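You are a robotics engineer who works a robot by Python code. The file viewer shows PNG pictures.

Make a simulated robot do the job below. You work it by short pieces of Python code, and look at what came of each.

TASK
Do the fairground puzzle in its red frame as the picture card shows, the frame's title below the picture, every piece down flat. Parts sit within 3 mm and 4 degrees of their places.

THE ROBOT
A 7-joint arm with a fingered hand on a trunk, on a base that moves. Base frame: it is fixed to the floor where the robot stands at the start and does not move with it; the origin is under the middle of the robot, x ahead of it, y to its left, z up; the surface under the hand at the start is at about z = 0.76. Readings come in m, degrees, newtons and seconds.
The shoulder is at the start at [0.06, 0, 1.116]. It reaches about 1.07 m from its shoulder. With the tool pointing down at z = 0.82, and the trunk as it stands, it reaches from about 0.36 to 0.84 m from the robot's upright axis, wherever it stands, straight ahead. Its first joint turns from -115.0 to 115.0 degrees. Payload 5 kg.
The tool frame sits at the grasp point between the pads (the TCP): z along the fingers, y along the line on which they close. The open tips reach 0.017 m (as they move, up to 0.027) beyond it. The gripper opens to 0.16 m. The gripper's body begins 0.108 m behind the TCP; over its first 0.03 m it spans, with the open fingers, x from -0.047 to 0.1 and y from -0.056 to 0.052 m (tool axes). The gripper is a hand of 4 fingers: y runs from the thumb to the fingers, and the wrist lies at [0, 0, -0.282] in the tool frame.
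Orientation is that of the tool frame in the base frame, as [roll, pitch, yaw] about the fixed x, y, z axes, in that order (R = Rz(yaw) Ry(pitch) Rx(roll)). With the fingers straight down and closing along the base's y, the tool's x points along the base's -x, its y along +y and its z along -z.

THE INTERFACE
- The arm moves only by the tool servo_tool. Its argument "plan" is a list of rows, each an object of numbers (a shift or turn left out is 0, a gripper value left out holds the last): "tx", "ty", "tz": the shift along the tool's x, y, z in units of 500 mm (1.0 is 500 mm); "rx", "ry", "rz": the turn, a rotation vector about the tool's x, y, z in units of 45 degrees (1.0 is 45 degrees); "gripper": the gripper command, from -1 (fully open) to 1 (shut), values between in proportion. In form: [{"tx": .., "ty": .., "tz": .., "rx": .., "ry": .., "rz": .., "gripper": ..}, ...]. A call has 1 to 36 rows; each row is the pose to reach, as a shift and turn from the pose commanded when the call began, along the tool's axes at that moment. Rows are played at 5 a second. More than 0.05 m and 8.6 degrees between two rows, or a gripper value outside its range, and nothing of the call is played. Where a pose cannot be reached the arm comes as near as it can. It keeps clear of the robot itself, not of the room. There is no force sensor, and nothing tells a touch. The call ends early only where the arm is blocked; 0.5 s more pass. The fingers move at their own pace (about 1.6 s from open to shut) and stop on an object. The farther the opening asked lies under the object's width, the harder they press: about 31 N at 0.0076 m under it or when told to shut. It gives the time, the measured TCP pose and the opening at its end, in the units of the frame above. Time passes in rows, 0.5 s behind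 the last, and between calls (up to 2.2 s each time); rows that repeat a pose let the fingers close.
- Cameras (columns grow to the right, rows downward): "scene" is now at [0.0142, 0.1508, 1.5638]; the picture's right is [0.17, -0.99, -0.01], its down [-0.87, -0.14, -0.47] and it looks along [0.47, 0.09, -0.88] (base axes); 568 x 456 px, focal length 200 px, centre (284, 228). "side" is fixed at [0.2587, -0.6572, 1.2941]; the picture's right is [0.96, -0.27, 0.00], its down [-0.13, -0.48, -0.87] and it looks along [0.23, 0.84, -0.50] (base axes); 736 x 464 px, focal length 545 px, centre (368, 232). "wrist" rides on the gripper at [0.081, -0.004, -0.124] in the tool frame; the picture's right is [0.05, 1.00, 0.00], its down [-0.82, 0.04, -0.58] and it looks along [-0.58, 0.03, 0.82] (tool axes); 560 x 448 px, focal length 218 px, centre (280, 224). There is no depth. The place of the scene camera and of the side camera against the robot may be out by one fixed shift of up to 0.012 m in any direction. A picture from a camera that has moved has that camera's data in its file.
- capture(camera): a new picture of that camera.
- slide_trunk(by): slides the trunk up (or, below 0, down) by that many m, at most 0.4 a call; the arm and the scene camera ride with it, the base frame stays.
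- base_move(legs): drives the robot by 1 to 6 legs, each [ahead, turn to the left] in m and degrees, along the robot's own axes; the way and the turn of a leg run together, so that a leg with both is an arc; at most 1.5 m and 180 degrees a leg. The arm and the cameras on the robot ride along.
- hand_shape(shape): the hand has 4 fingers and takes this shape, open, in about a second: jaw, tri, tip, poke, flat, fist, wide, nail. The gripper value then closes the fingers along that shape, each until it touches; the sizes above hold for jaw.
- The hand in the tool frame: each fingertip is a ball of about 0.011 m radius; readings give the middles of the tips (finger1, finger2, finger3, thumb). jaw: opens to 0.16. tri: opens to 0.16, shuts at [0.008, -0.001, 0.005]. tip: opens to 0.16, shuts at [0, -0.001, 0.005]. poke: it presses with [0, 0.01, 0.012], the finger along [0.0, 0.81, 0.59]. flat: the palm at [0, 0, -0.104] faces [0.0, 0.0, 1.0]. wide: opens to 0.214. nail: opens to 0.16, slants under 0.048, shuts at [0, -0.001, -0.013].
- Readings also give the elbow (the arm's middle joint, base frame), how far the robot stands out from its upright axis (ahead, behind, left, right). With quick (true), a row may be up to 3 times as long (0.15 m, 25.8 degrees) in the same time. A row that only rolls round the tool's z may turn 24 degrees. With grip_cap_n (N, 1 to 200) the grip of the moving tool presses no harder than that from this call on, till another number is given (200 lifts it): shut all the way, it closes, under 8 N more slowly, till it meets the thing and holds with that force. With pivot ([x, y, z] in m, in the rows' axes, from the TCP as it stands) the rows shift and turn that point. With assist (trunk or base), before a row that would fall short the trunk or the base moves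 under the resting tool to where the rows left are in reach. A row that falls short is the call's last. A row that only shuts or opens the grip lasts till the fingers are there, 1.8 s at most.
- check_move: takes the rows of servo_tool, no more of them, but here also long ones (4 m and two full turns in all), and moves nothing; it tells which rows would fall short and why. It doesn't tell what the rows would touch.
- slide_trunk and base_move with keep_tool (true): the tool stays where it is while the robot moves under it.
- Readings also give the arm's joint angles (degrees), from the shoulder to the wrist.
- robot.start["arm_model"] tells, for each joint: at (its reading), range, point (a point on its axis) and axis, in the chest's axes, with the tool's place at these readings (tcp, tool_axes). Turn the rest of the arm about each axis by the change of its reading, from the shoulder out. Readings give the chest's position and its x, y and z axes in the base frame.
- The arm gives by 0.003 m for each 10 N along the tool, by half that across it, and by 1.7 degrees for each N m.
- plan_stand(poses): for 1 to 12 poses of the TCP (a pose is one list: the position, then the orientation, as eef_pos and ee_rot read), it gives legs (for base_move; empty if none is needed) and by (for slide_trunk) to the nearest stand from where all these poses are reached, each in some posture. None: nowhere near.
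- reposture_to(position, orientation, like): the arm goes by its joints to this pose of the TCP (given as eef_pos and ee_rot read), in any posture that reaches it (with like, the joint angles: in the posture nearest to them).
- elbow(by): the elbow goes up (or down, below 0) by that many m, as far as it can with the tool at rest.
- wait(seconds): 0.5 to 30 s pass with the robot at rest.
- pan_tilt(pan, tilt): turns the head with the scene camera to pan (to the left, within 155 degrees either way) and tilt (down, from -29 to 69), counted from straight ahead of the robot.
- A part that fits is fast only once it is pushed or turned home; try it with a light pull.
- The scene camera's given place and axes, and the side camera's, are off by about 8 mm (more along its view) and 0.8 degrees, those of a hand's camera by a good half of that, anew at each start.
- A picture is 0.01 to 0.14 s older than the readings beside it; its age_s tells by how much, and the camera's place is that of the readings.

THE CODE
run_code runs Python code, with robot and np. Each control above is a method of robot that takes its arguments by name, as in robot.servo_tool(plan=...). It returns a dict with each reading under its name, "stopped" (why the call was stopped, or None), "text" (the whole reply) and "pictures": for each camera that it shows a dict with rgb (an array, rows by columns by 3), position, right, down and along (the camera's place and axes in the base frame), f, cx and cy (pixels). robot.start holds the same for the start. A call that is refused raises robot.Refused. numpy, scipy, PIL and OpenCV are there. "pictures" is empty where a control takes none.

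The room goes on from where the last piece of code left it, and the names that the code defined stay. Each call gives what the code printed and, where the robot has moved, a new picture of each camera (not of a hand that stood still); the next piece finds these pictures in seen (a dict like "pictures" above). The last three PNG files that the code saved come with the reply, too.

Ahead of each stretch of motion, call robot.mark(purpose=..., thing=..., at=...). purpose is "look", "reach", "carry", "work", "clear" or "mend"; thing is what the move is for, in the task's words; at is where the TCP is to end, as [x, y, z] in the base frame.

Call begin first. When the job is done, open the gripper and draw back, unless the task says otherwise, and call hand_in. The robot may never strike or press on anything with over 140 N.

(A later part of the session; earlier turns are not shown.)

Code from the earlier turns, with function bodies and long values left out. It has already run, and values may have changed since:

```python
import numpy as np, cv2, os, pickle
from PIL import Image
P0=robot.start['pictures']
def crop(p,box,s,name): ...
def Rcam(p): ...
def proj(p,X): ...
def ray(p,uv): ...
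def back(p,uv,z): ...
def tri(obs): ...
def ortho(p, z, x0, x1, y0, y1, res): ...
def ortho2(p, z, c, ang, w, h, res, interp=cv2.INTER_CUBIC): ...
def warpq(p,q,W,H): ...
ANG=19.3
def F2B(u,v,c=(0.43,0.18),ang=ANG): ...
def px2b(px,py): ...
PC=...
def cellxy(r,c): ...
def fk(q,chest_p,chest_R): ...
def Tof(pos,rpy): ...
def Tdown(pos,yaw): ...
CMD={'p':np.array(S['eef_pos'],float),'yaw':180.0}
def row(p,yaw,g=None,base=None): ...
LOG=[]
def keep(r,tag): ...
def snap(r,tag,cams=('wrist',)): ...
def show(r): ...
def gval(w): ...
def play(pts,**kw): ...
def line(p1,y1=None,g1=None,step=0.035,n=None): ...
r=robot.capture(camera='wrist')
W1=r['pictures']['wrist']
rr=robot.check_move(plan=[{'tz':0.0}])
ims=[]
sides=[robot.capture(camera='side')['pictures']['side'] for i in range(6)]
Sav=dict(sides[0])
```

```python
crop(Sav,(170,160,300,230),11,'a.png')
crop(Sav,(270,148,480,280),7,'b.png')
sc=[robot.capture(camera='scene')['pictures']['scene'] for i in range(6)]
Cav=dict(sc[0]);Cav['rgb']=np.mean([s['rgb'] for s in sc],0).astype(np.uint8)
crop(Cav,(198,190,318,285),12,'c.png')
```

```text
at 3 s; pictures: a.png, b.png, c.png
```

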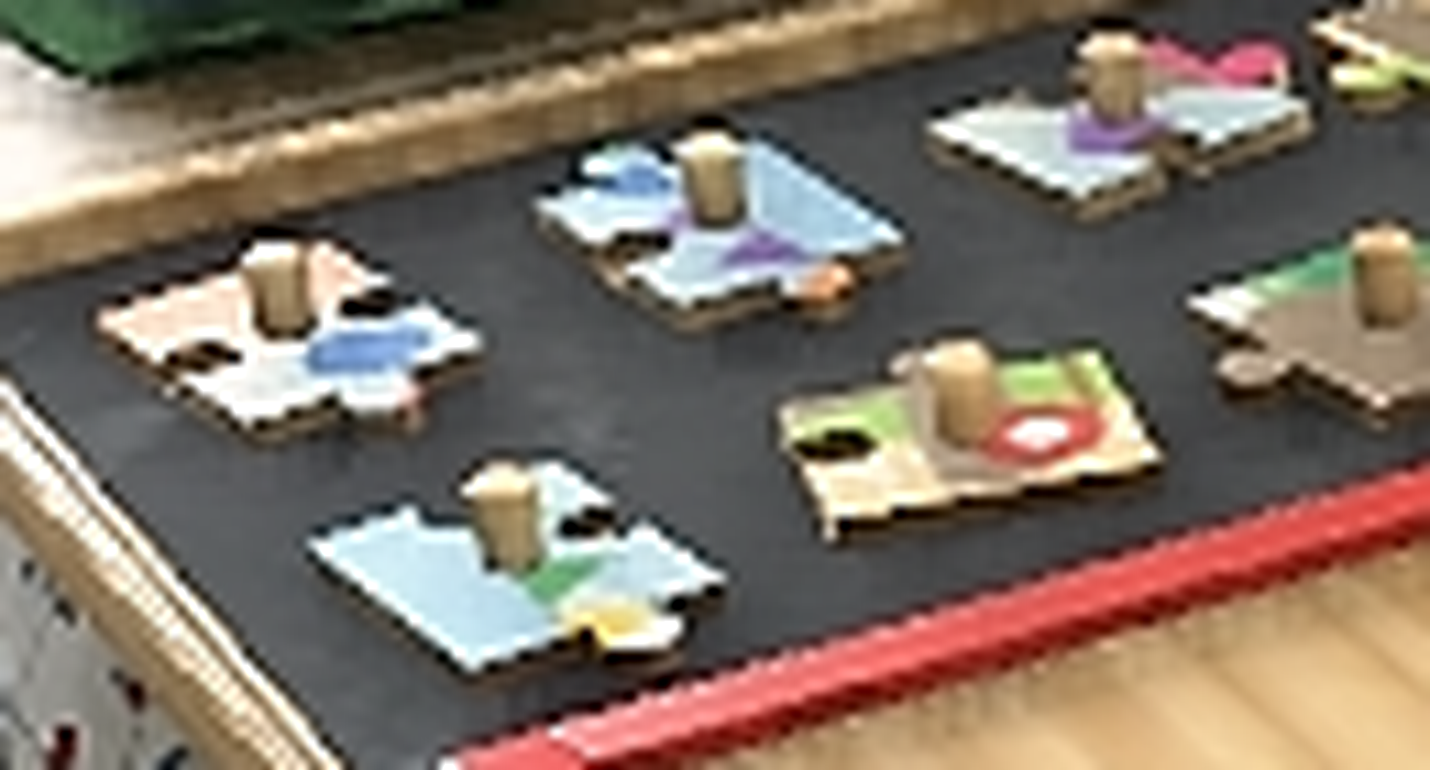

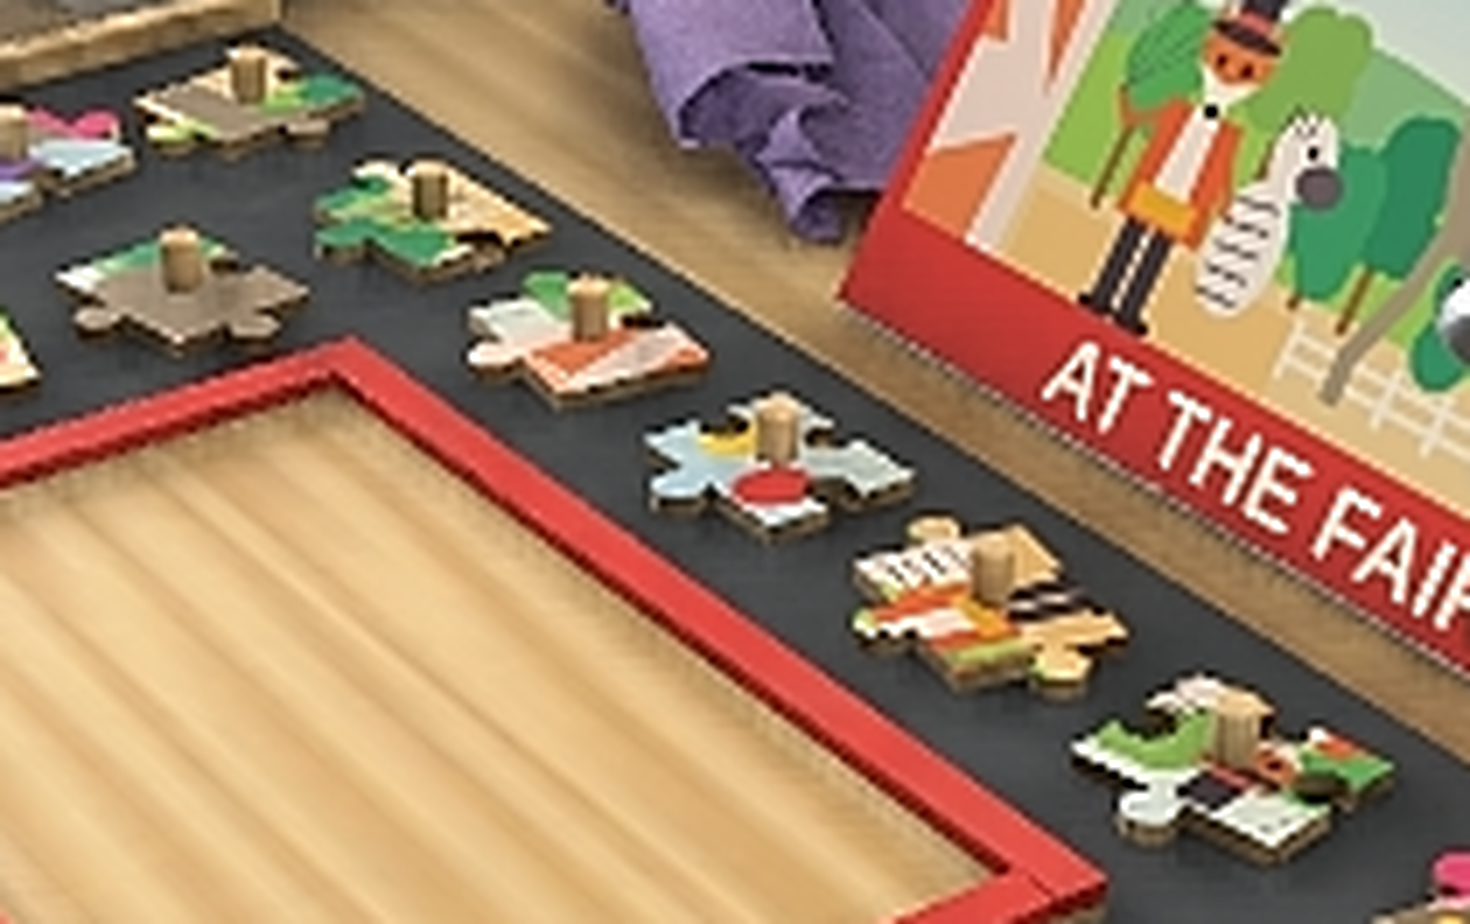

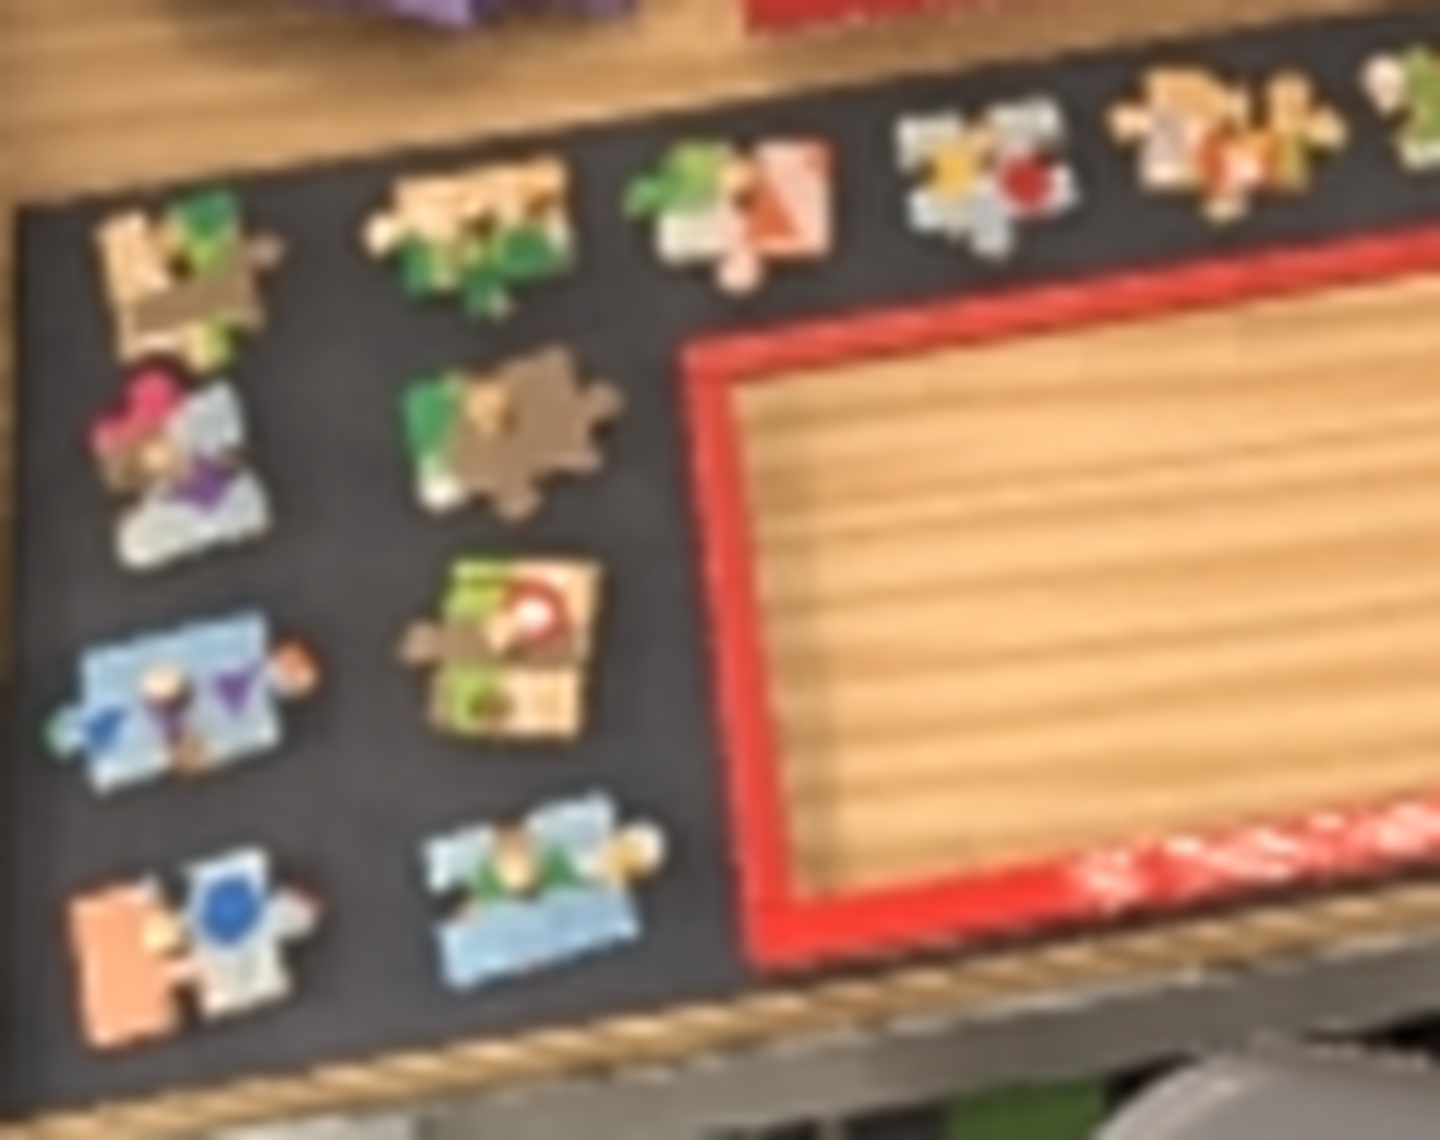

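```python
src=r'''
import numpy as np, cv2
from scipy.ndimage import map_coordinates, gaussian_filter1d
from scipy.optimize import least_squares
from scipy.spatial.transform import Rotation as Rot
from PIL import Image
# sides: L,R,T,B  (+1 tab, -1 socket, 0 flat)
TYP={(0,0):(0,-1,0,1),(0,1):(1,-1,0,-1),(0,2):(1,1,0,-1),(0,3):(-1,-1,0,1),(0,4):(1,0,0,1),
(1,0):(0,1,-1,-1),(1,1):(-1,-1,1,-1),(1,2):(1,-1,1,1),(1,3):(1,-1,-1,-1),(1,4):(1,0,-1,-1),
(2,0):(0,1,1,-1),(2,1):(-1,-1,1,-1),(2,2):(1,1,-1,-1),(2,3):(-1,-1,1,-1),(2,4):(1,0,1,-1),
(3,0):(0,-1,1,0),(3,1):(1,1,1,0),(3,2):(-1,1,1,0),(3,3):(-1,1,1,0),(3,4):(-1,0,1,0)}
NRM=np.array([[-1,0],[1,0],[0,1],[0,-1]],float);TAN=np.array([[0,1],[0,1],[1,0],[1,0]],float)
def ekey(cell,i):
    r,c=cell
    return [('v',r,c-1),('v',r,c),('h',r-1,c),('h',r,c)][i]
# all model lengths in mm
G={'Px':63.5,'Py':52.0,'gx':0.3,'gy':0.3,'rt':7.5,'rs':7.9,'d':6.0}
for cell in TYP:
    for i in range(4):
        if TYP[cell][i]: G[ekey(cell,i)]=0.0
def samples(cell,step=1.2):
    out=[]
    for i in range(4):
        t=TYP[cell][i];L=(G['Py'] if i<2 else G['Px'])/2-2.0
        s0=G[ekey(cell,i)] if t else 0
        for s in np.linspace(-L,L,int(2*L/step)+1):
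            if t and abs(s-s0)<(9.0): continue
            out.append((i,0,s))
        if t:
            for a in np.linspace(-1.95,1.95,int(3.9*7.6/step)+1): out.append((i,t,a))
    return np.array(out)
def outline(cell,sm,g=None):
    g=g or G
    i=sm[:,0].astype(int);t=sm[:,1];s=sm[:,2]
    n=NRM[i];tt=TAN[i]
    half=np.where(i<2,g['Px']/2,g['Py']/2);gap=np.where(i<2,g['gx'],g['gy'])
    off=np.array([g[ekey(cell,j)] if TYP[cell][j] else 0 for j in range(4)])[i]
    P=n*(half-gap)[:,None]+tt*s[:,None];N=n.copy()
    m=t!=0
    cen=n*(half+t*g['d'])[:,None]+tt*off[:,None]
    dirv=n*(t*np.cos(s))[:,None]+tt*np.sin(s)[:,None]
    rad=np.where(t>0,g['rt'],g['rs'])
    P[m]=(cen+dirv*rad[:,None])[m];N[m]=(dirv*t[:,None])[m]
    return P,N
def axes(th):
    a=np.radians(th);return np.array([[np.sin(a),-np.cos(a),0],[np.cos(a),np.sin(a),0]])
def place(P,pose,z):
    # pose=(x mm,y mm,theta deg), z mm -> metres
    return (np.array([pose[0],pose[1],z])+P@axes(pose[2]))/1000
def Rcam(p): return np.array([p['right'],p['down'],p['along']],float)
def proj(p,X):
    X=np.asarray(X,float); c=(X-p['position'])@Rcam(p).T
    return np.stack([p['cx']+p['f']*c[...,0]/c[...,2],p['cy']+p['f']*c[...,1]/c[...,2]],-1)
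def orthon(R):
    u,s,v=np.linalg.svd(R);return u@v
def adj(p,d):
    # d: shift mm and turn deg in the camera's own axes
    R=orthon(Rcam(p));q=dict(p);q['position']=p['position']+np.asarray(d[:3])@R/1000
    R2=Rot.from_rotvec(np.radians(d[3:6])).as_matrix().T@R
    q['right'],q['down'],q['along']=R2;return q
GAM=[1.0]
def find_edges(p,X,Nw,rng=2.5,mask=None,minc=25,sig=0.6):
    uv=proj(p,X);Tn=np.cross([0,0,1.],Nw)
    t=proj(p,X+Tn*1e-4)-uv;t/=np.linalg.norm(t,axis=1)[:,None]
    n=np.stack([t[:,1],-t[:,0]],1);sg=np.sign(((proj(p,X+Nw*1e-4)-uv)*n).sum(1));n*=sg[:,None]
    ds=np.arange(-rng-1.5,rng+1.51,0.125)
    key='lin%.2f'%GAM[0]
    img=(p['rgb']/255.)**GAM[0]*255 if GAM[0]!=1 else p['rgb'].astype(float)
    img=img.astype(np.float32)
    prof=0
    for o in(-0.5,0,0.5):
        q=(uv[:,None,:]+n[:,None,:]*ds[None,:,None]+o*t[:,None,:]-0.5).astype(np.float32)
        prof=prof+cv2.remap(img,q[...,0],q[...,1],cv2.INTER_CUBIC)/3
    gr=gaussian_filter1d(prof,sig/0.125,axis=1,order=1,mode='nearest')/0.125
    mag=np.linalg.norm(gr,axis=2)
    w=np.abs(ds)<=rng
    m2=np.where(w[None],mag,-1);k=m2.argmax(1);ii=np.arange(len(k))
    a,b,c=mag[ii,k-1],mag[ii,k],mag[ii,k+1]
    ok=(b>=a)&(b>=c)&(b>minc)
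    dd=ds[k]+0.125*np.clip(0.5*(a-c)/np.minimum(a-2*b+c,-1e-9),-1,1)
    H,W=p['rgb'].shape[:2]
    ok&=(uv[:,0]>4)&(uv[:,0]<W-4)&(uv[:,1]>4)&(uv[:,1]<H-4)&(((X-p['position'])@p['along'])>0.02)
    if mask is not None:
        u=np.clip(uv.astype(int),0,[W-1,H-1]);ok&=~mask[u[:,1],u[:,0]]
    return uv+n*dd[:,None],n,ok,b
def overlay(p,polys,box,s,dots=()):
    im=np.array(Image.fromarray(p['rgb']).crop(box).resize((int((box[2]-box[0])*s),int((box[3]-box[1])*s)),Image.BICUBIC))
    for X,col in polys:
        for u in (proj(p,X)-box[:2])*s-0.5:
            if abs(u).max()<1e4: cv2.circle(im,(int(u[0]*16),int(u[1]*16)),16,col,-1,cv2.LINE_AA,4)
    for uv,col in dots:
        for u in (uv-box[:2])*s-0.5: cv2.circle(im,(int(u[0]*16),int(u[1]*16)),16,col,-1,cv2.LINE_AA,4)
    return im
def fit_piece(p,cell,pose,z,mask=None,rngs=(5,3,2,1.5),minc=20):
    sm=samples(cell);P,N=outline(cell,sm);pose=np.array(pose,float)
    for rng in rngs:
        e,n,ok,b=find_edges(p,place(P,pose,z),N@axes(pose[2]),rng,mask,minc)
        if ok.sum()<20: return pose,9,0
        f=lambda x:((proj(p,place(P[ok],x,z))-e[ok])*n[ok]).sum(1)
        s=least_squares(f,pose,loss='cauchy',f_scale=max(0.3,rng/4));pose=s.x
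    return pose,np.median(abs(s.fun)),int((abs(s.fun)<0.6).sum())
'''
open('vis.py','w').write(src);exec(src)
CELL={k:v[2] for k,v in PC.items()}
MAT={}
for k,v in PC.items():
    MAT[k]=np.array([*(px2b(*v[:2])*1000),ANG-v[3]])
W0=P0['wrist']
res={}
for nm,p,names in (('w0',W0,['A4','A5','A6','A7','A8','B7','B8','C7','C8']),('w1',W1,['A6','A7','A8','B7','B8'])):
    pol=[]
    for k in names:
        best=None
        for dx in(-8,0,8):
          for dy in(-8,0,8):
            c=fit_piece(p,CELL[k],MAT[k]+[dx,dy,0],769)
            if best is None or c[2]>best[2]:best=c
        print(nm,k,best[0].round(1),(best[0]-MAT[k]).round(1),round(best[1],2),best[2]);res[nm,k]=best[0]
        pol.append((place(outline(CELL[k],samples(CELL[k]))[0],best[0],769),(255,0,255)))
    Image.fromarray(overlay(p,pol,(190,0,560,220),4)).save(nm+'.png')
```

```text
w0 A4 [ 565.5  282.  -159. ] [ 6.4 11.3  1.7] 0.35 146
w0 A5 [ 599.   189.2 -174.6] [ 7.2 11.9  1.1] 0.56 94
w0 A6 [ 631.5   95.3 -150.7] [4.7 8.8 2. ] 0.47 127
w0 A7 [673.8   0.7 102.4] [11.2 12.9  1.1] 0.34 137
w0 A8 [ 713.3 -114.7 -147.8] [10.3  9.3  0.9] 0.38 104
w0 B7 [ 585.1  -31.9 -168.8] [10.3 11.  -0.1] 0.47 138
w0 B8 [ 625.3 -145.2  -72. ] [10.5  8.3 -1.3] 0.36 135
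w0 C7 [498.3 -63.1 122.5] [9.2 7.3 0.2] 0.34 130
w0 C8 [ 538.8 -176.  -160.4] [11.4  7.5  0.3] 0.33 115
w1 A6 [ 630.4   94.3 -150.6] [3.7 7.9 2.1] 0.4 130
w1 A7 [ 6.724e+02 -6.000e-01  1.030e+02] [ 9.8 11.6  1.7] 0.58 97
w1 A8 [ 711.8 -115.1 -148.2] [8.8 8.9 0.5] 0.3 104
w1 B7 [ 584.2  -32.6 -168.2] [ 9.4 10.4  0.5] 0.42 119
w1 B8 [ 624.4 -145.5  -71.7] [ 9.5  8.1 -1. ] 0.38 139
at 3 s; pictures: w0.png, w1.png
```

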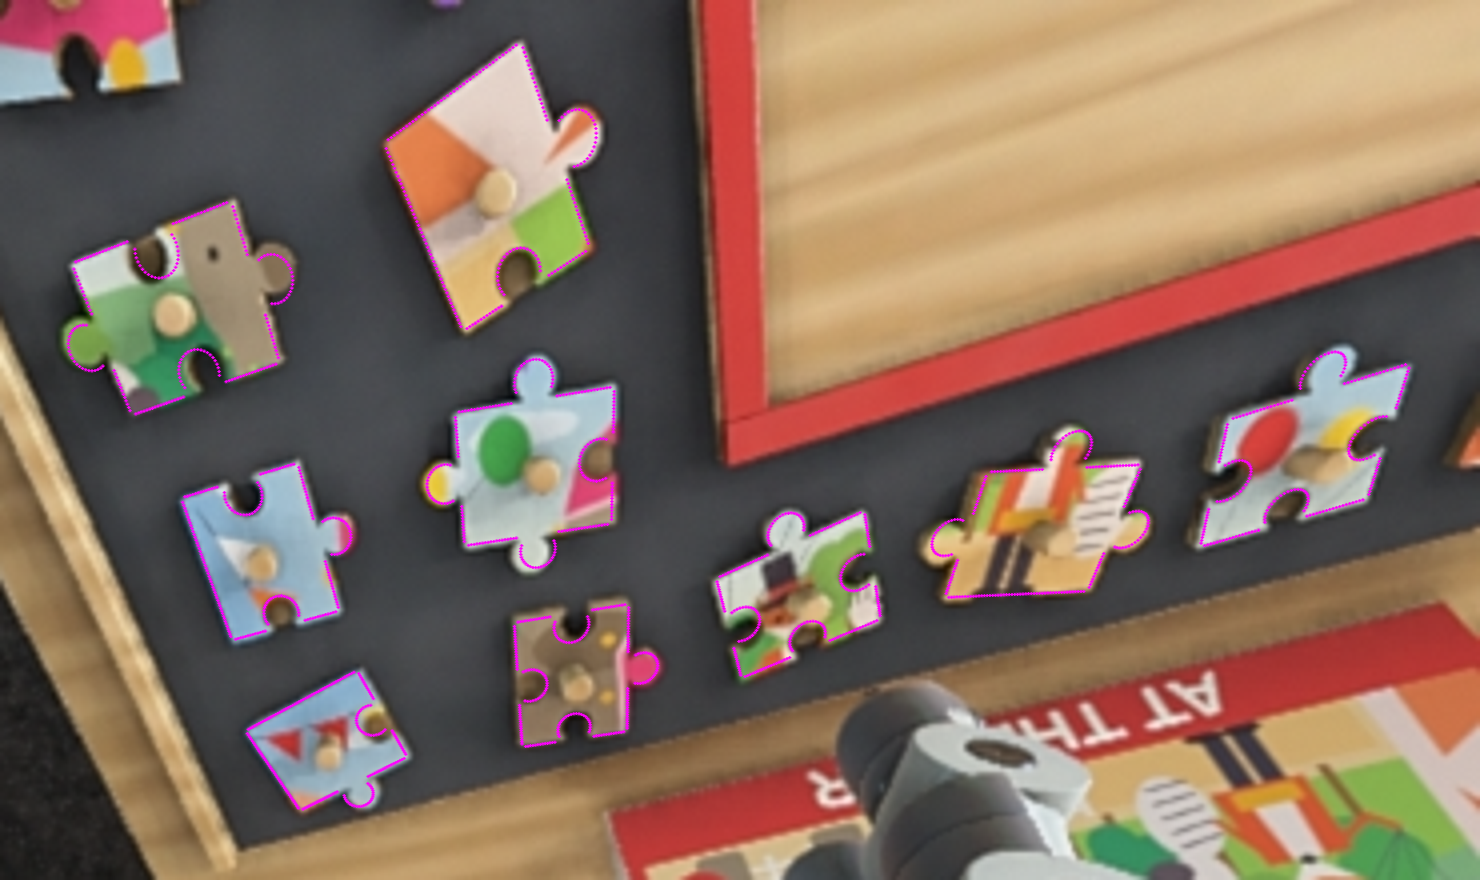

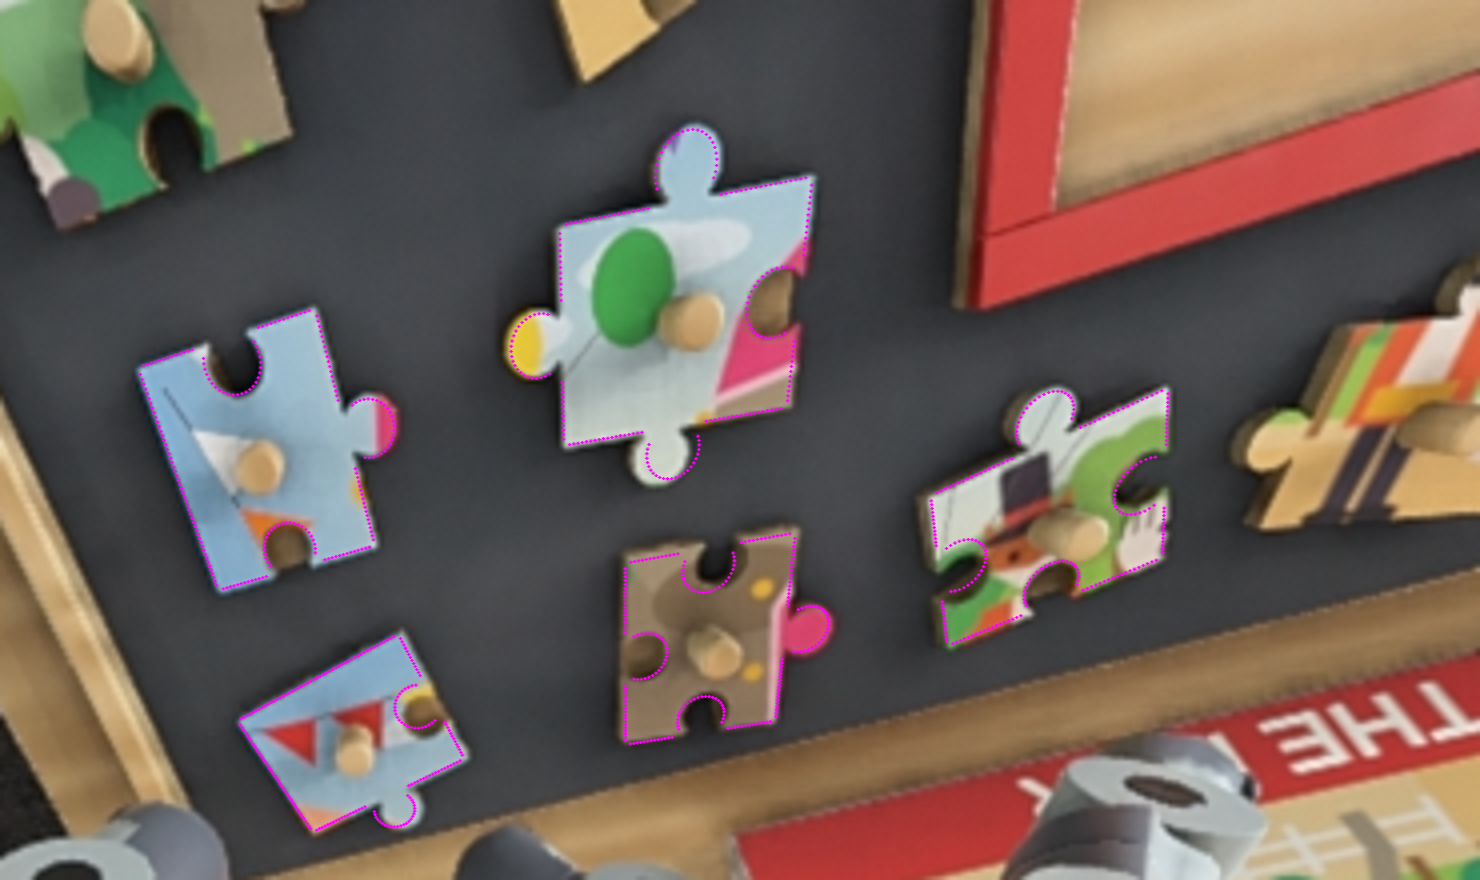

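```python
CMD['tilt']=0.0
TILT=4.0
PIN=np.array([0,-0.003,0.005])
def Rtool(yaw,tilt): return Rot.from_euler('xyz',[180-tilt,0,yaw],degrees=True).as_matrix()
def tcp_for(pin,yaw,tilt=None): return np.asarray(pin,float)-Rtool(yaw,TILT if tilt is None else tilt)@PIN
def rows_for(pts):
    R0=Rtool(CMD['yaw'],CMD['tilt']);rows=[];prev=np.zeros(3)
    for p,yaw,tilt,g in pts:
        d=R0.T@(np.asarray(p)-CMD['p'])/0.5
        if abs(tilt-CMD['tilt'])<1e-9: rv=R0.T@np.array([0,0,yaw-CMD['yaw']])
        else: rv=np.degrees(Rot.from_matrix(R0.T@Rtool(yaw,tilt)).as_rotvec())
        r=dict(tx=d[0],ty=d[1],tz=d[2],rx=rv[0]/45,ry=rv[1]/45,rz=rv[2]/45)
        if g is not None:r['gripper']=g
        rows.append({k:float(v) for k,v in r.items()})
    return rows
def play(pts,**kw):
    r=robot.servo_tool(plan=rows_for(pts),**kw)
    if r['stopped']: print('STOPPED',r['stopped'],r['text'])
    CMD['p']=np.array(pts[-1][0],float);CMD['yaw']=float(pts[-1][1]);CMD['tilt']=float(pts[-1][2])
    return r
def line(p1,y1=None,g1=None,step=0.035,n=None,t1=None,start=None):
    p0,y0,t0=start[:3] if start else (CMD['p'],CMD['yaw'],CMD['tilt'])
    p1=np.array(p1,float);y1=y0 if y1 is None else y1;t1=t0 if t1 is None else t1
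    if n is None: n=max(1,int(np.ceil(max(np.linalg.norm(p1-p0)/step,abs(y1-y0)/8.0))))
    return [(p0+(p1-p0)*(i+1)/n,y0+(y1-y0)*(i+1)/n,t0+(t1-t0)*(i+1)/n,g1) for i in range(n)]
def keep(r,tag):
    rec={k:v for k,v in r.items() if k not in('text','pictures')}
    rec['tag']=tag;rec['cmd']=(CMD['p'].copy(),CMD['yaw'],CMD['tilt'])
    rec['pics']=dict(r.get('pictures',{}))
    LOG.append(rec);return rec
r=play(line(tcp_for([0.7115,-0.115,0.812],180),180,gval(0.028),n=6,t1=TILT));show(r);rec=snap(r,'A8_hover',('wrist','side'))
print(CMD, r['pictures'].keys())
T=Tof(rec['eef_pos'],rec['ee_rot']);p=rec['pics']['wrist'];print(T[:3,:3].T@(p['position']-T[:3,3]))
crop(p,(180,110,400,280),6,'a.png')
```

```text
{'stopped': None, 'time': 5.2, 'eef_pos': [0.7102, -0.1128, 0.8153], 'ee_rot': [176.0, 0.0, 179.9], 'width': 0.0285, 'fingertips': [[0.0301, 0.1217, -0.0133], [-0.0003, 0.0243, 0.0066], [-0.0296, 0.1217, -0.0126], [0.0003, -0.0271, 0.0043]], 'joint angles': [14.4, 53.4, 6.4, 76.4, -18.4, 59.6, -114.9]}
{'p': array([ 0.7115    , -0.11235609,  0.81719709]), 'yaw': 180.0, 'tilt': 4.0} dict_keys([])
[ 0.08097666 -0.00484949 -0.12333873]
at 5 s; pictures: scene, wrist, side, a.png
```

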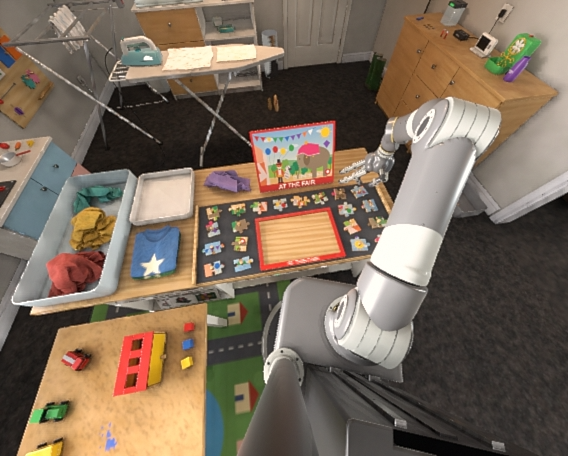

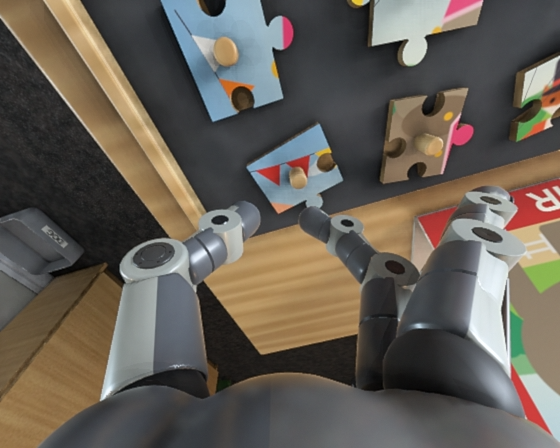

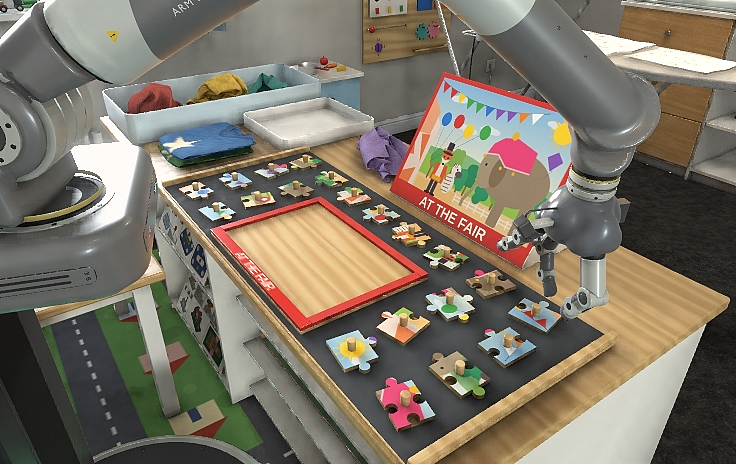

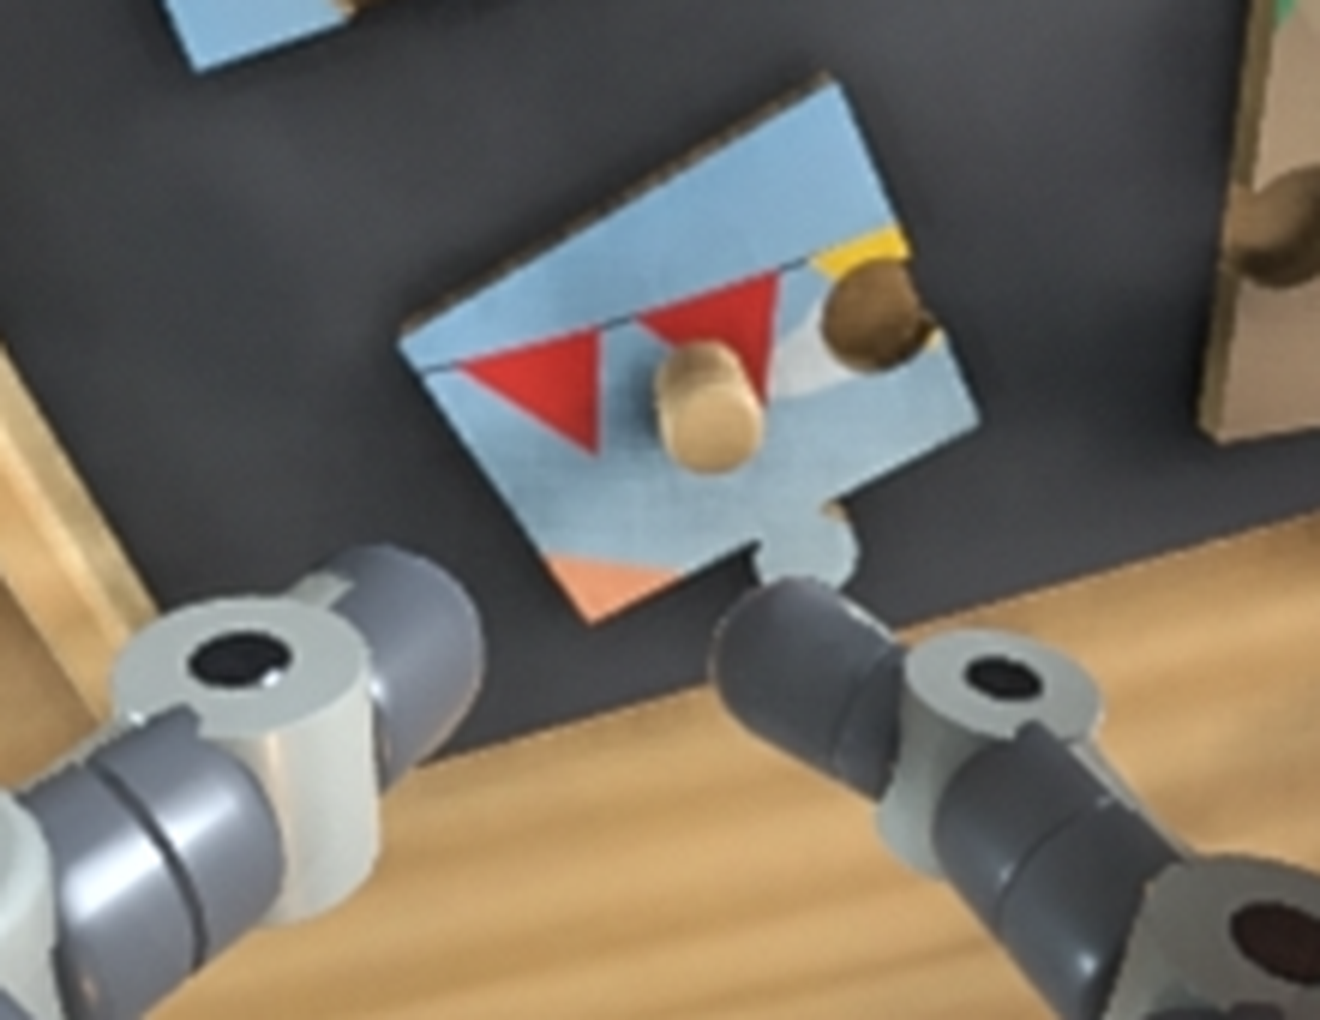

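```python
src2=r'''
def handmask():
    m=np.zeros((448,560),np.uint8)
    for poly in ([(283,215),(272,196),(235,196),(196,205),(185,232),(122,238),(112,280),(95,400),(40,448),(560,448),(520,400),(526,240),(518,195),(490,181),(458,190),(440,225),(420,258),(400,247),(372,238),(362,212),(325,202),(300,200),(283,215),(290,235),(320,252),(356,288),(355,380),(280,368),(210,385),(206,290),(250,262),(272,240)],):
        cv2.fillPoly(m,[np.array(poly,np.int32)],1)
    return m.astype(bool)
HM=handmask()
def fsamples(step=4.0):
    out=[]
    for ring in(0,1):
        for i in range(4):
            L=(G['Fh'] if i<2 else G['Fw'])/2-3+ring*14
            for s in np.linspace(-L,L,int(2*L/step)+1): out.append((i,ring,s))
    return np.array(out)
def fpoints(sm,g,campos=None,low=None):
    i=sm[:,0].astype(int);ring=sm[:,1];n=NRM[i]
    half=np.where(i<2,g['Fw']/2,g['Fh']/2)+ring*np.array([g['wl'],g['wl'],g['wt'],g['wb']])[i]
    P=n*half[:,None]+TAN[i]*sm[:,2:3];N=n*np.where(ring>0,1,-1)[:,None]
    X=place(P,(g['Fx'],g['Fy'],g['Ft']),g['zf']);Nw=N@axes(g['Ft'])
    if low is None:
        d=campos-X;tn=(d*Nw).sum(1)/d[:,2];low=tn>0
        X[low,2]=g['zb']/1000
        return X,Nw,low,tn
    X[low,2]=g['zb']/1000
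    return X
def vcam(v,g=None):
    g=g or G
    d=np.array([g[('c',v['id'],j)] for j in range(6)])
    if v['kind']=='wrist': d=d+np.array([g[('he',j)] for j in range(6)])
    return adj(v['pic'],d)
def opose(o,g=None):
    g=g or G;return np.array([g[o+(j,)] for j in range(3)])
def setpose(o,p):
    for j in range(3):G[o+(j,)]=float(p[j])
def oz(o,g): return g['zm'] if o[0]=='mat' else g['zp']
def addview(pic,kind,objs,mask=None,tag=''):
    v=dict(id=len(VIEWS),pic=pic,kind=kind,objs=list(objs),mask=mask,tag=tag)
    for j in range(6):G[('c',v['id'],j)]=0.0
    VIEWS.append(v);return v
def measure(v,rng,minc=20):
    p=vcam(v);bl=[]
    for o in v['objs']:
        if o=='frame':
            sm=fsamples();X,Nw,low,tn=fpoints(sm,G,p['position'])
            e,n,ok,b=find_edges(p,X,Nw,rng,v['mask'],minc)
            ok&=~((sm[:,1]>0)&low)
            if 'fskip' in v: ok&=~v['fskip'](sm,X,p)
            if ok.sum()>5: bl.append(dict(v=v,o=o,sm=sm[ok],e=e[ok],n=n[ok],low=low[ok],w=np.ones(ok.sum())))
        else:
            cell=CELL[o[1]];sm=samples(cell);P,N=outline(cell,sm);ps=opose(o)
            e,n,ok,b=find_edges(p,place(P,ps,oz(o,G)),N@axes(ps[2]),rng,v['mask'],minc)
            if 'use' in v and o in v['use']: ok&=np.isin(sm[:,0],v['use'][o])
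            if ok.sum()>25:
                X=place(P,ps,oz(o,G));sc=np.linalg.norm(X.mean(0)-p['position'])*1000/p['f']
                bl.append(dict(v=v,o=o,sm=sm[ok],e=e[ok],n=n[ok],w=np.minimum(b[ok]/60,1)*min(1,np.sqrt(1.0/sc))))
    return bl
def bres(b,g):
    p=vcam(b['v'],g)
    if b['o']=='frame':
        X=fpoints(b['sm'],g,low=b['low']);bias=g[('bf',b['v']['kind'])]
    else:
        P,N=outline(CELL[b['o'][1]],b['sm'],g);X=place(P,opose(b['o'],g),oz(b['o'],g));bias=g[('bias',b['v']['kind'])] if b['o'][0]=='mat' else 0
    return ((proj(p,X)-b['e'])*b['n']).sum(1)+bias
def bkeys(b):
    v=b['v'];ks=[('c',v['id'],j) for j in range(6)]
    if v['kind']=='wrist':ks+=[('he',j) for j in range(6)]
    if b['o']=='frame': ks+=['Fx','Fy','Ft','Fw','Fh','wl','wt','wb','zf','zb',('bf',v['kind'])]
    else:
        cell=CELL[b['o'][1]]
        ks+=[b['o']+(j,) for j in range(3)]+['Px','Py','gx','gy','rt','rs','d','zm' if b['o'][0]=='mat' else 'zp',('bias',v['kind'])]+[ekey(cell,i) for i in range(4) if TYP[cell][i]]
    return ks
def prior(k):
    if isinstance(k,tuple):
        if k[0]=='c':
            kind=VIEWS[k[1]]['kind']
            if kind=='wrist': return 0,(0.6 if k[2]<3 else 0.1)
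            return 0,(10 if k[2]<3 else 1.0)
        if k[0]=='he': return HE0[k[1]]
        if k[0] in('v','h'): return 0,2.0
        if k[0] in('bias','bf'): return 0,0.3
    return G[k],20.0
def ba(views,rngs=(3,2,1.5),free=None,verbose=True,iters=3):
    for rng in rngs:
        bl=[b for v in views for b in measure(v,rng)]
        keys=[]
        for b in bl:
            for k in bkeys(b):
                if k not in keys and (free is None or free(k)):keys.append(k)
        idx={k:i for i,k in enumerate(keys)}
        for it in range(iters):
            H=np.zeros((len(keys),)*2);gv=np.zeros(len(keys))
            for b in bl:
                r0=bres(b,G);ks=[k for k in bkeys(b) if k in idx];J=np.zeros((len(r0),len(ks)))
                for j,k in enumerate(ks):
                    o=G[k];G[k]=o+0.01;J[:,j]=(bres(b,G)-r0)/0.01;G[k]=o
                s=max(0.25,rng/6);w=b['w']/(1+(r0/s)**2)/0.5**2
                ii=[idx[k] for k in ks];H[np.ix_(ii,ii)]+=J.T@(J*w[:,None]);gv[ii]+=J.T@(w*r0);b['r']=r0
            for k,i in idx.items():
                m,s=prior(k);H[i,i]+=1/s**2;gv[i]+=(G[k]-m)/s**2
            dx=np.linalg.solve(H,-gv)
            for k,i in idx.items():G[k]+=dx[i]
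    sd=dict(zip(keys,np.sqrt(np.diag(np.linalg.inv(H)))))
    if verbose:
        print('med res',np.median(abs(np.concatenate([b['r'] for b in bl]))).round(3))
        print({k:(round(G[k],2),round(sd[k],2)) for k in keys if isinstance(k,str) or k[0] in('he','bias','bf')})
    return bl,sd
def drawview(v,box,s,extra=()):
    p=vcam(v);pol=list(extra)
    for o in v['objs']:
        if o=='frame': pol.append((fpoints(fsamples(2),G,p['position'])[0],(0,255,255)))
        else:
            c=CELL[o[1]];pol.append((place(outline(c,samples(c))[0],opose(o),oz(o,G)),(255,0,255)))
    return overlay(p,pol,box,s)
'''
open('vis2.py','w').write(src2);exec(src2)
VIEWS=[];HE0=[(0,3.0)]*3+[(0,0.35)]*3
for j in range(6):G[('he',j)]=0.0
for kk in('wrist','side','scene'):G[('bias',kk)]=0.0;G[('bf',kk)]=0.0
c0=px2b(802.5,408)*1000+[9,10]
G.update(zm=769.,zp=774.,zf=774.,zb=769.,Fx=c0[0],Fy=c0[1],Ft=19.3,Fw=321.,Fh=209.,wl=18.,wt=18.,wb=22.)
G.update(Px=64.,Py=52.5,d=6.5)
for k in MAT: setpose(('mat',k),res.get(('w0',k),MAT[k]+[7,10,0]))
M=lambda *a:[('mat',k) for k in a]
v0=addview(W0,'wrist',M('A4','A5','A6','A7','A8','B7','B8','C7','C8')+['frame'])
v1=addview(W1,'wrist',M('A5','A6','A7','A8','B7','B8','C8')+['frame'],HM)
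v2=addview(LOG[-1]['pics']['wrist'],'wrist',M('A6','A7','A8','B7','B8'),HM)
bl,sd=ba(VIEWS,(5,4,3,2,1.5),free=lambda k:k not in('Fw','Fh','wb'))
for v in VIEWS: print([round(G[('c',v['id'],j)],2) for j in range(6)])
print(opose(('mat','A8')))
Image.fromarray(drawview(v2,(150,0,560,240),3.6)).save('a.png')
Image.fromarray(drawview(v0,(190,0,560,220),4)).save('b.png')
```

```text
med res 0.097
{('he', 0): (np.float64(-0.21), np.float64(2.7)), ('he', 1): (np.float64(-0.25), np.float64(2.75)), ('he', 2): (np.float64(0.34), np.float64(2.81)), ('he', 3): (np.float64(0.54), np.float64(0.1)), ('he', 4): (np.float64(-0.11), np.float64(0.17)), ('he', 5): (np.float64(0.07), np.float64(0.24)), 'Px': (np.float64(64.18), np.float64(0.26)), 'Py': (np.float64(52.07), np.float64(0.22)), 'gx': (np.float64(0.45), np.float64(0.07)), 'gy': (np.float64(0.39), np.float64(0.07)), 'rt': (np.float64(7.34), np.float64(0.05)), 'rs': (np.float64(8.22), np.float64(0.06)), 'd': (np.float64(6.78), np.float64(0.06)), 'zm': (np.float64(768.45), np.float64(3.0)), ('bias', 'wrist'): (np.float64(0.4), np.float64(0.03)), 'Fx': (np.float64(403.08), np.float64(3.07)), 'Fy': (np.float64(167.87), np.float64(2.86)), 'Ft': (np.float64(19.59), np.float64(0.29)), 'wl': (np.float64(18.0), np.float64(20.0)), 'wt': (np.float64(15.5), np.float64(0.44)), 'zf': (np.float64(774.76), np.float64(3.11)), 'zb': (np.float64(767.38), np.float64(4.02)), ('bf', 'wrist'): (np.float64(0.16), np.float64(0.21))}
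[np.float64(-0.32), np.float64(-0.04), np.float64(0.19), np.float64(0.06), np.float64(0.0), np.float64(-0.05)]
[np.float64(0.06), np.float64(-0.01), np.float64(-0.38), np.float64(0.06), np.float64(-0.03), np.float64(-0.03)]
[np.float64(0.25), np.float64(0.04), np.float64(0.2), np.float64(-0.08), np.float64(0.02), np.float64(0.08)]
[ 708.023849   -115.08169529 -148.02406325]
at 5 s; pictures: a.png, b.png
```

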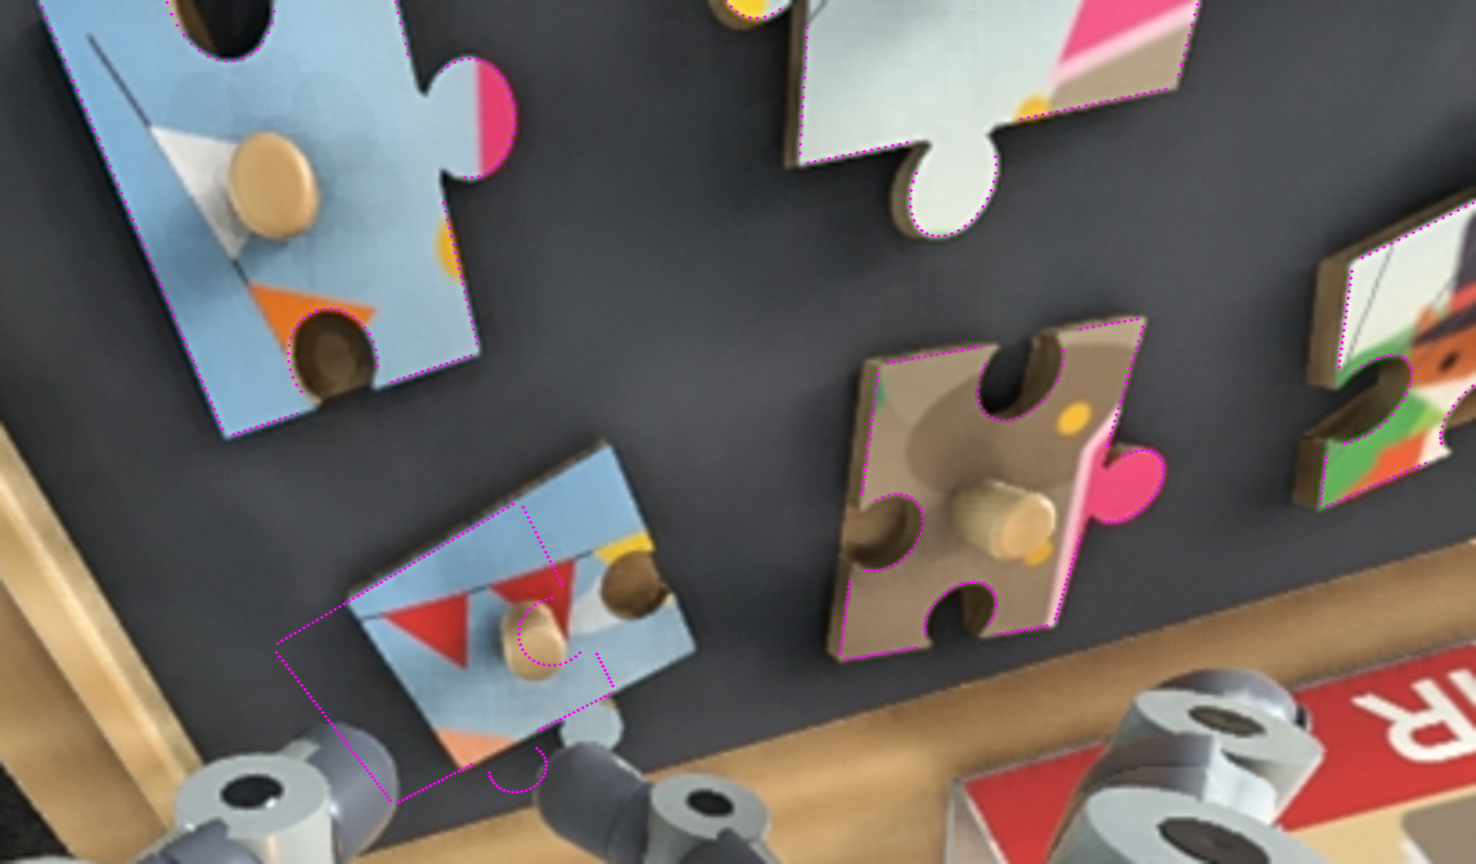

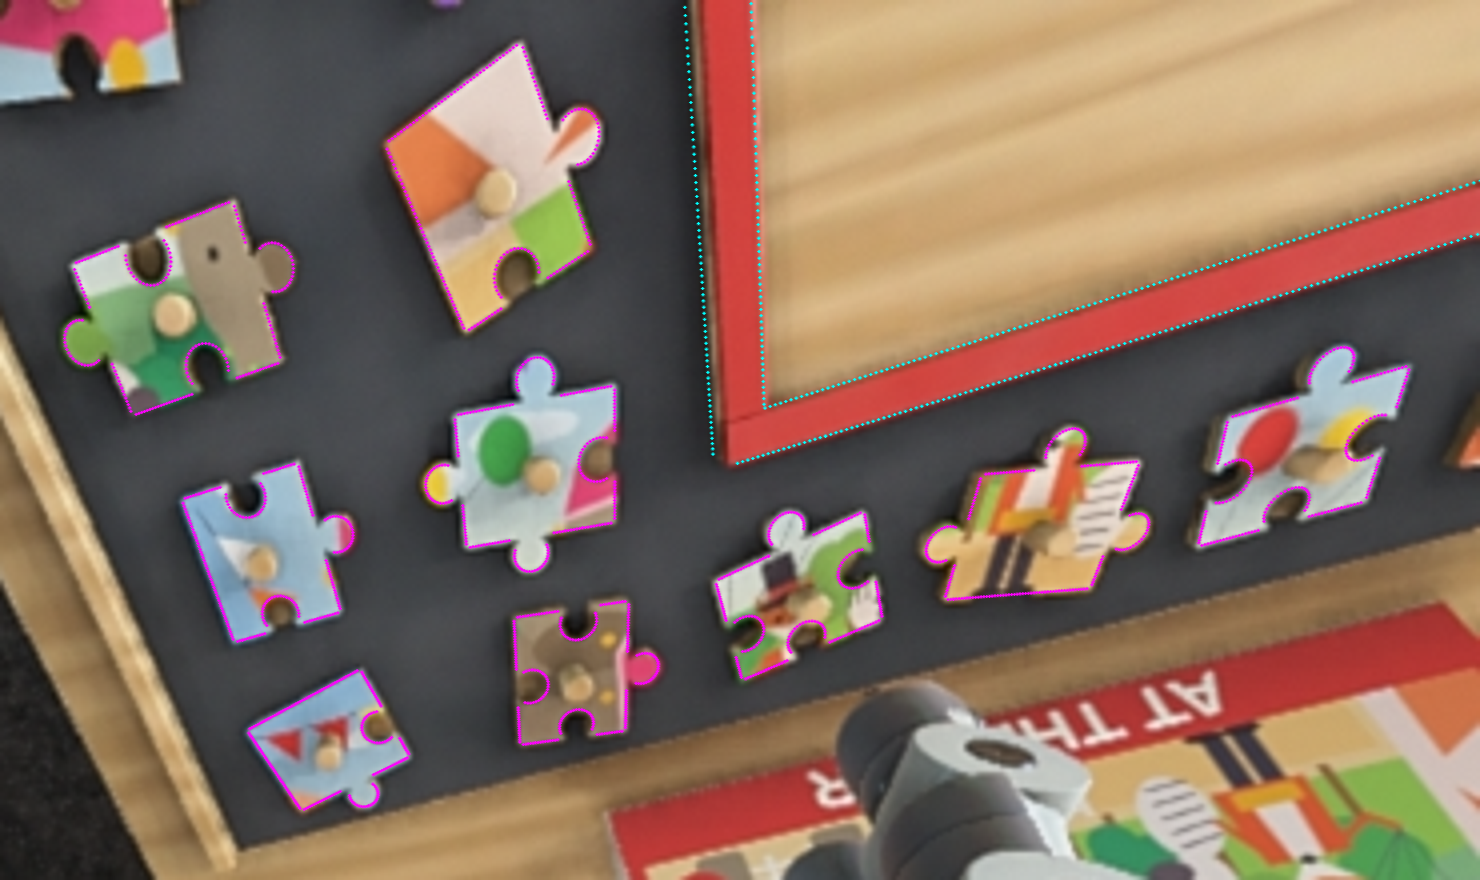

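```python
S2=robot.capture(camera='side')['pictures']['side']
a=np.array(Image.fromarray(Sav['rgb']).crop((470,230,630,370)).resize((800,700),Image.LANCZOS))
b=np.array(Image.fromarray(S2['rgb']).crop((470,230,630,370)).resize((800,700),Image.LANCZOS))
Image.fromarray(np.hstack([a,b])).save('a.png')
d=np.abs(S2['rgb'].astype(int)-Sav['rgb']).max(2)
Image.fromarray(np.clip(d*3,0,255).astype(np.uint8)).resize((1472,928)).save('b.png')
p=vcam(v2);old=opose(('mat','A8'))
new=fit_piece(p,(0,0),old+[-10,17,0],G['zm'],HM);print(old,new,new[0]-old)
W2b=robot.capture(camera='wrist')['pictures']['wrist']
print(W2b['position'],v2['pic']['position'],np.abs(W2b['rgb'].astype(int)-v2['pic']['rgb']).mean())
```

```text
[ 708.023849   -115.08169529 -148.02406325] (array([ 696.69570891,  -97.64136407, -147.84117605]), np.float64(0.20697681398298), 137) [-11.32814008  17.44033122   0.1828872 ]
[ 0.6292 -0.1261  0.938 ] [ 0.6292 -0.1261  0.938 ] 12.566301286139456
at 5 s; pictures: a.png, b.png
```

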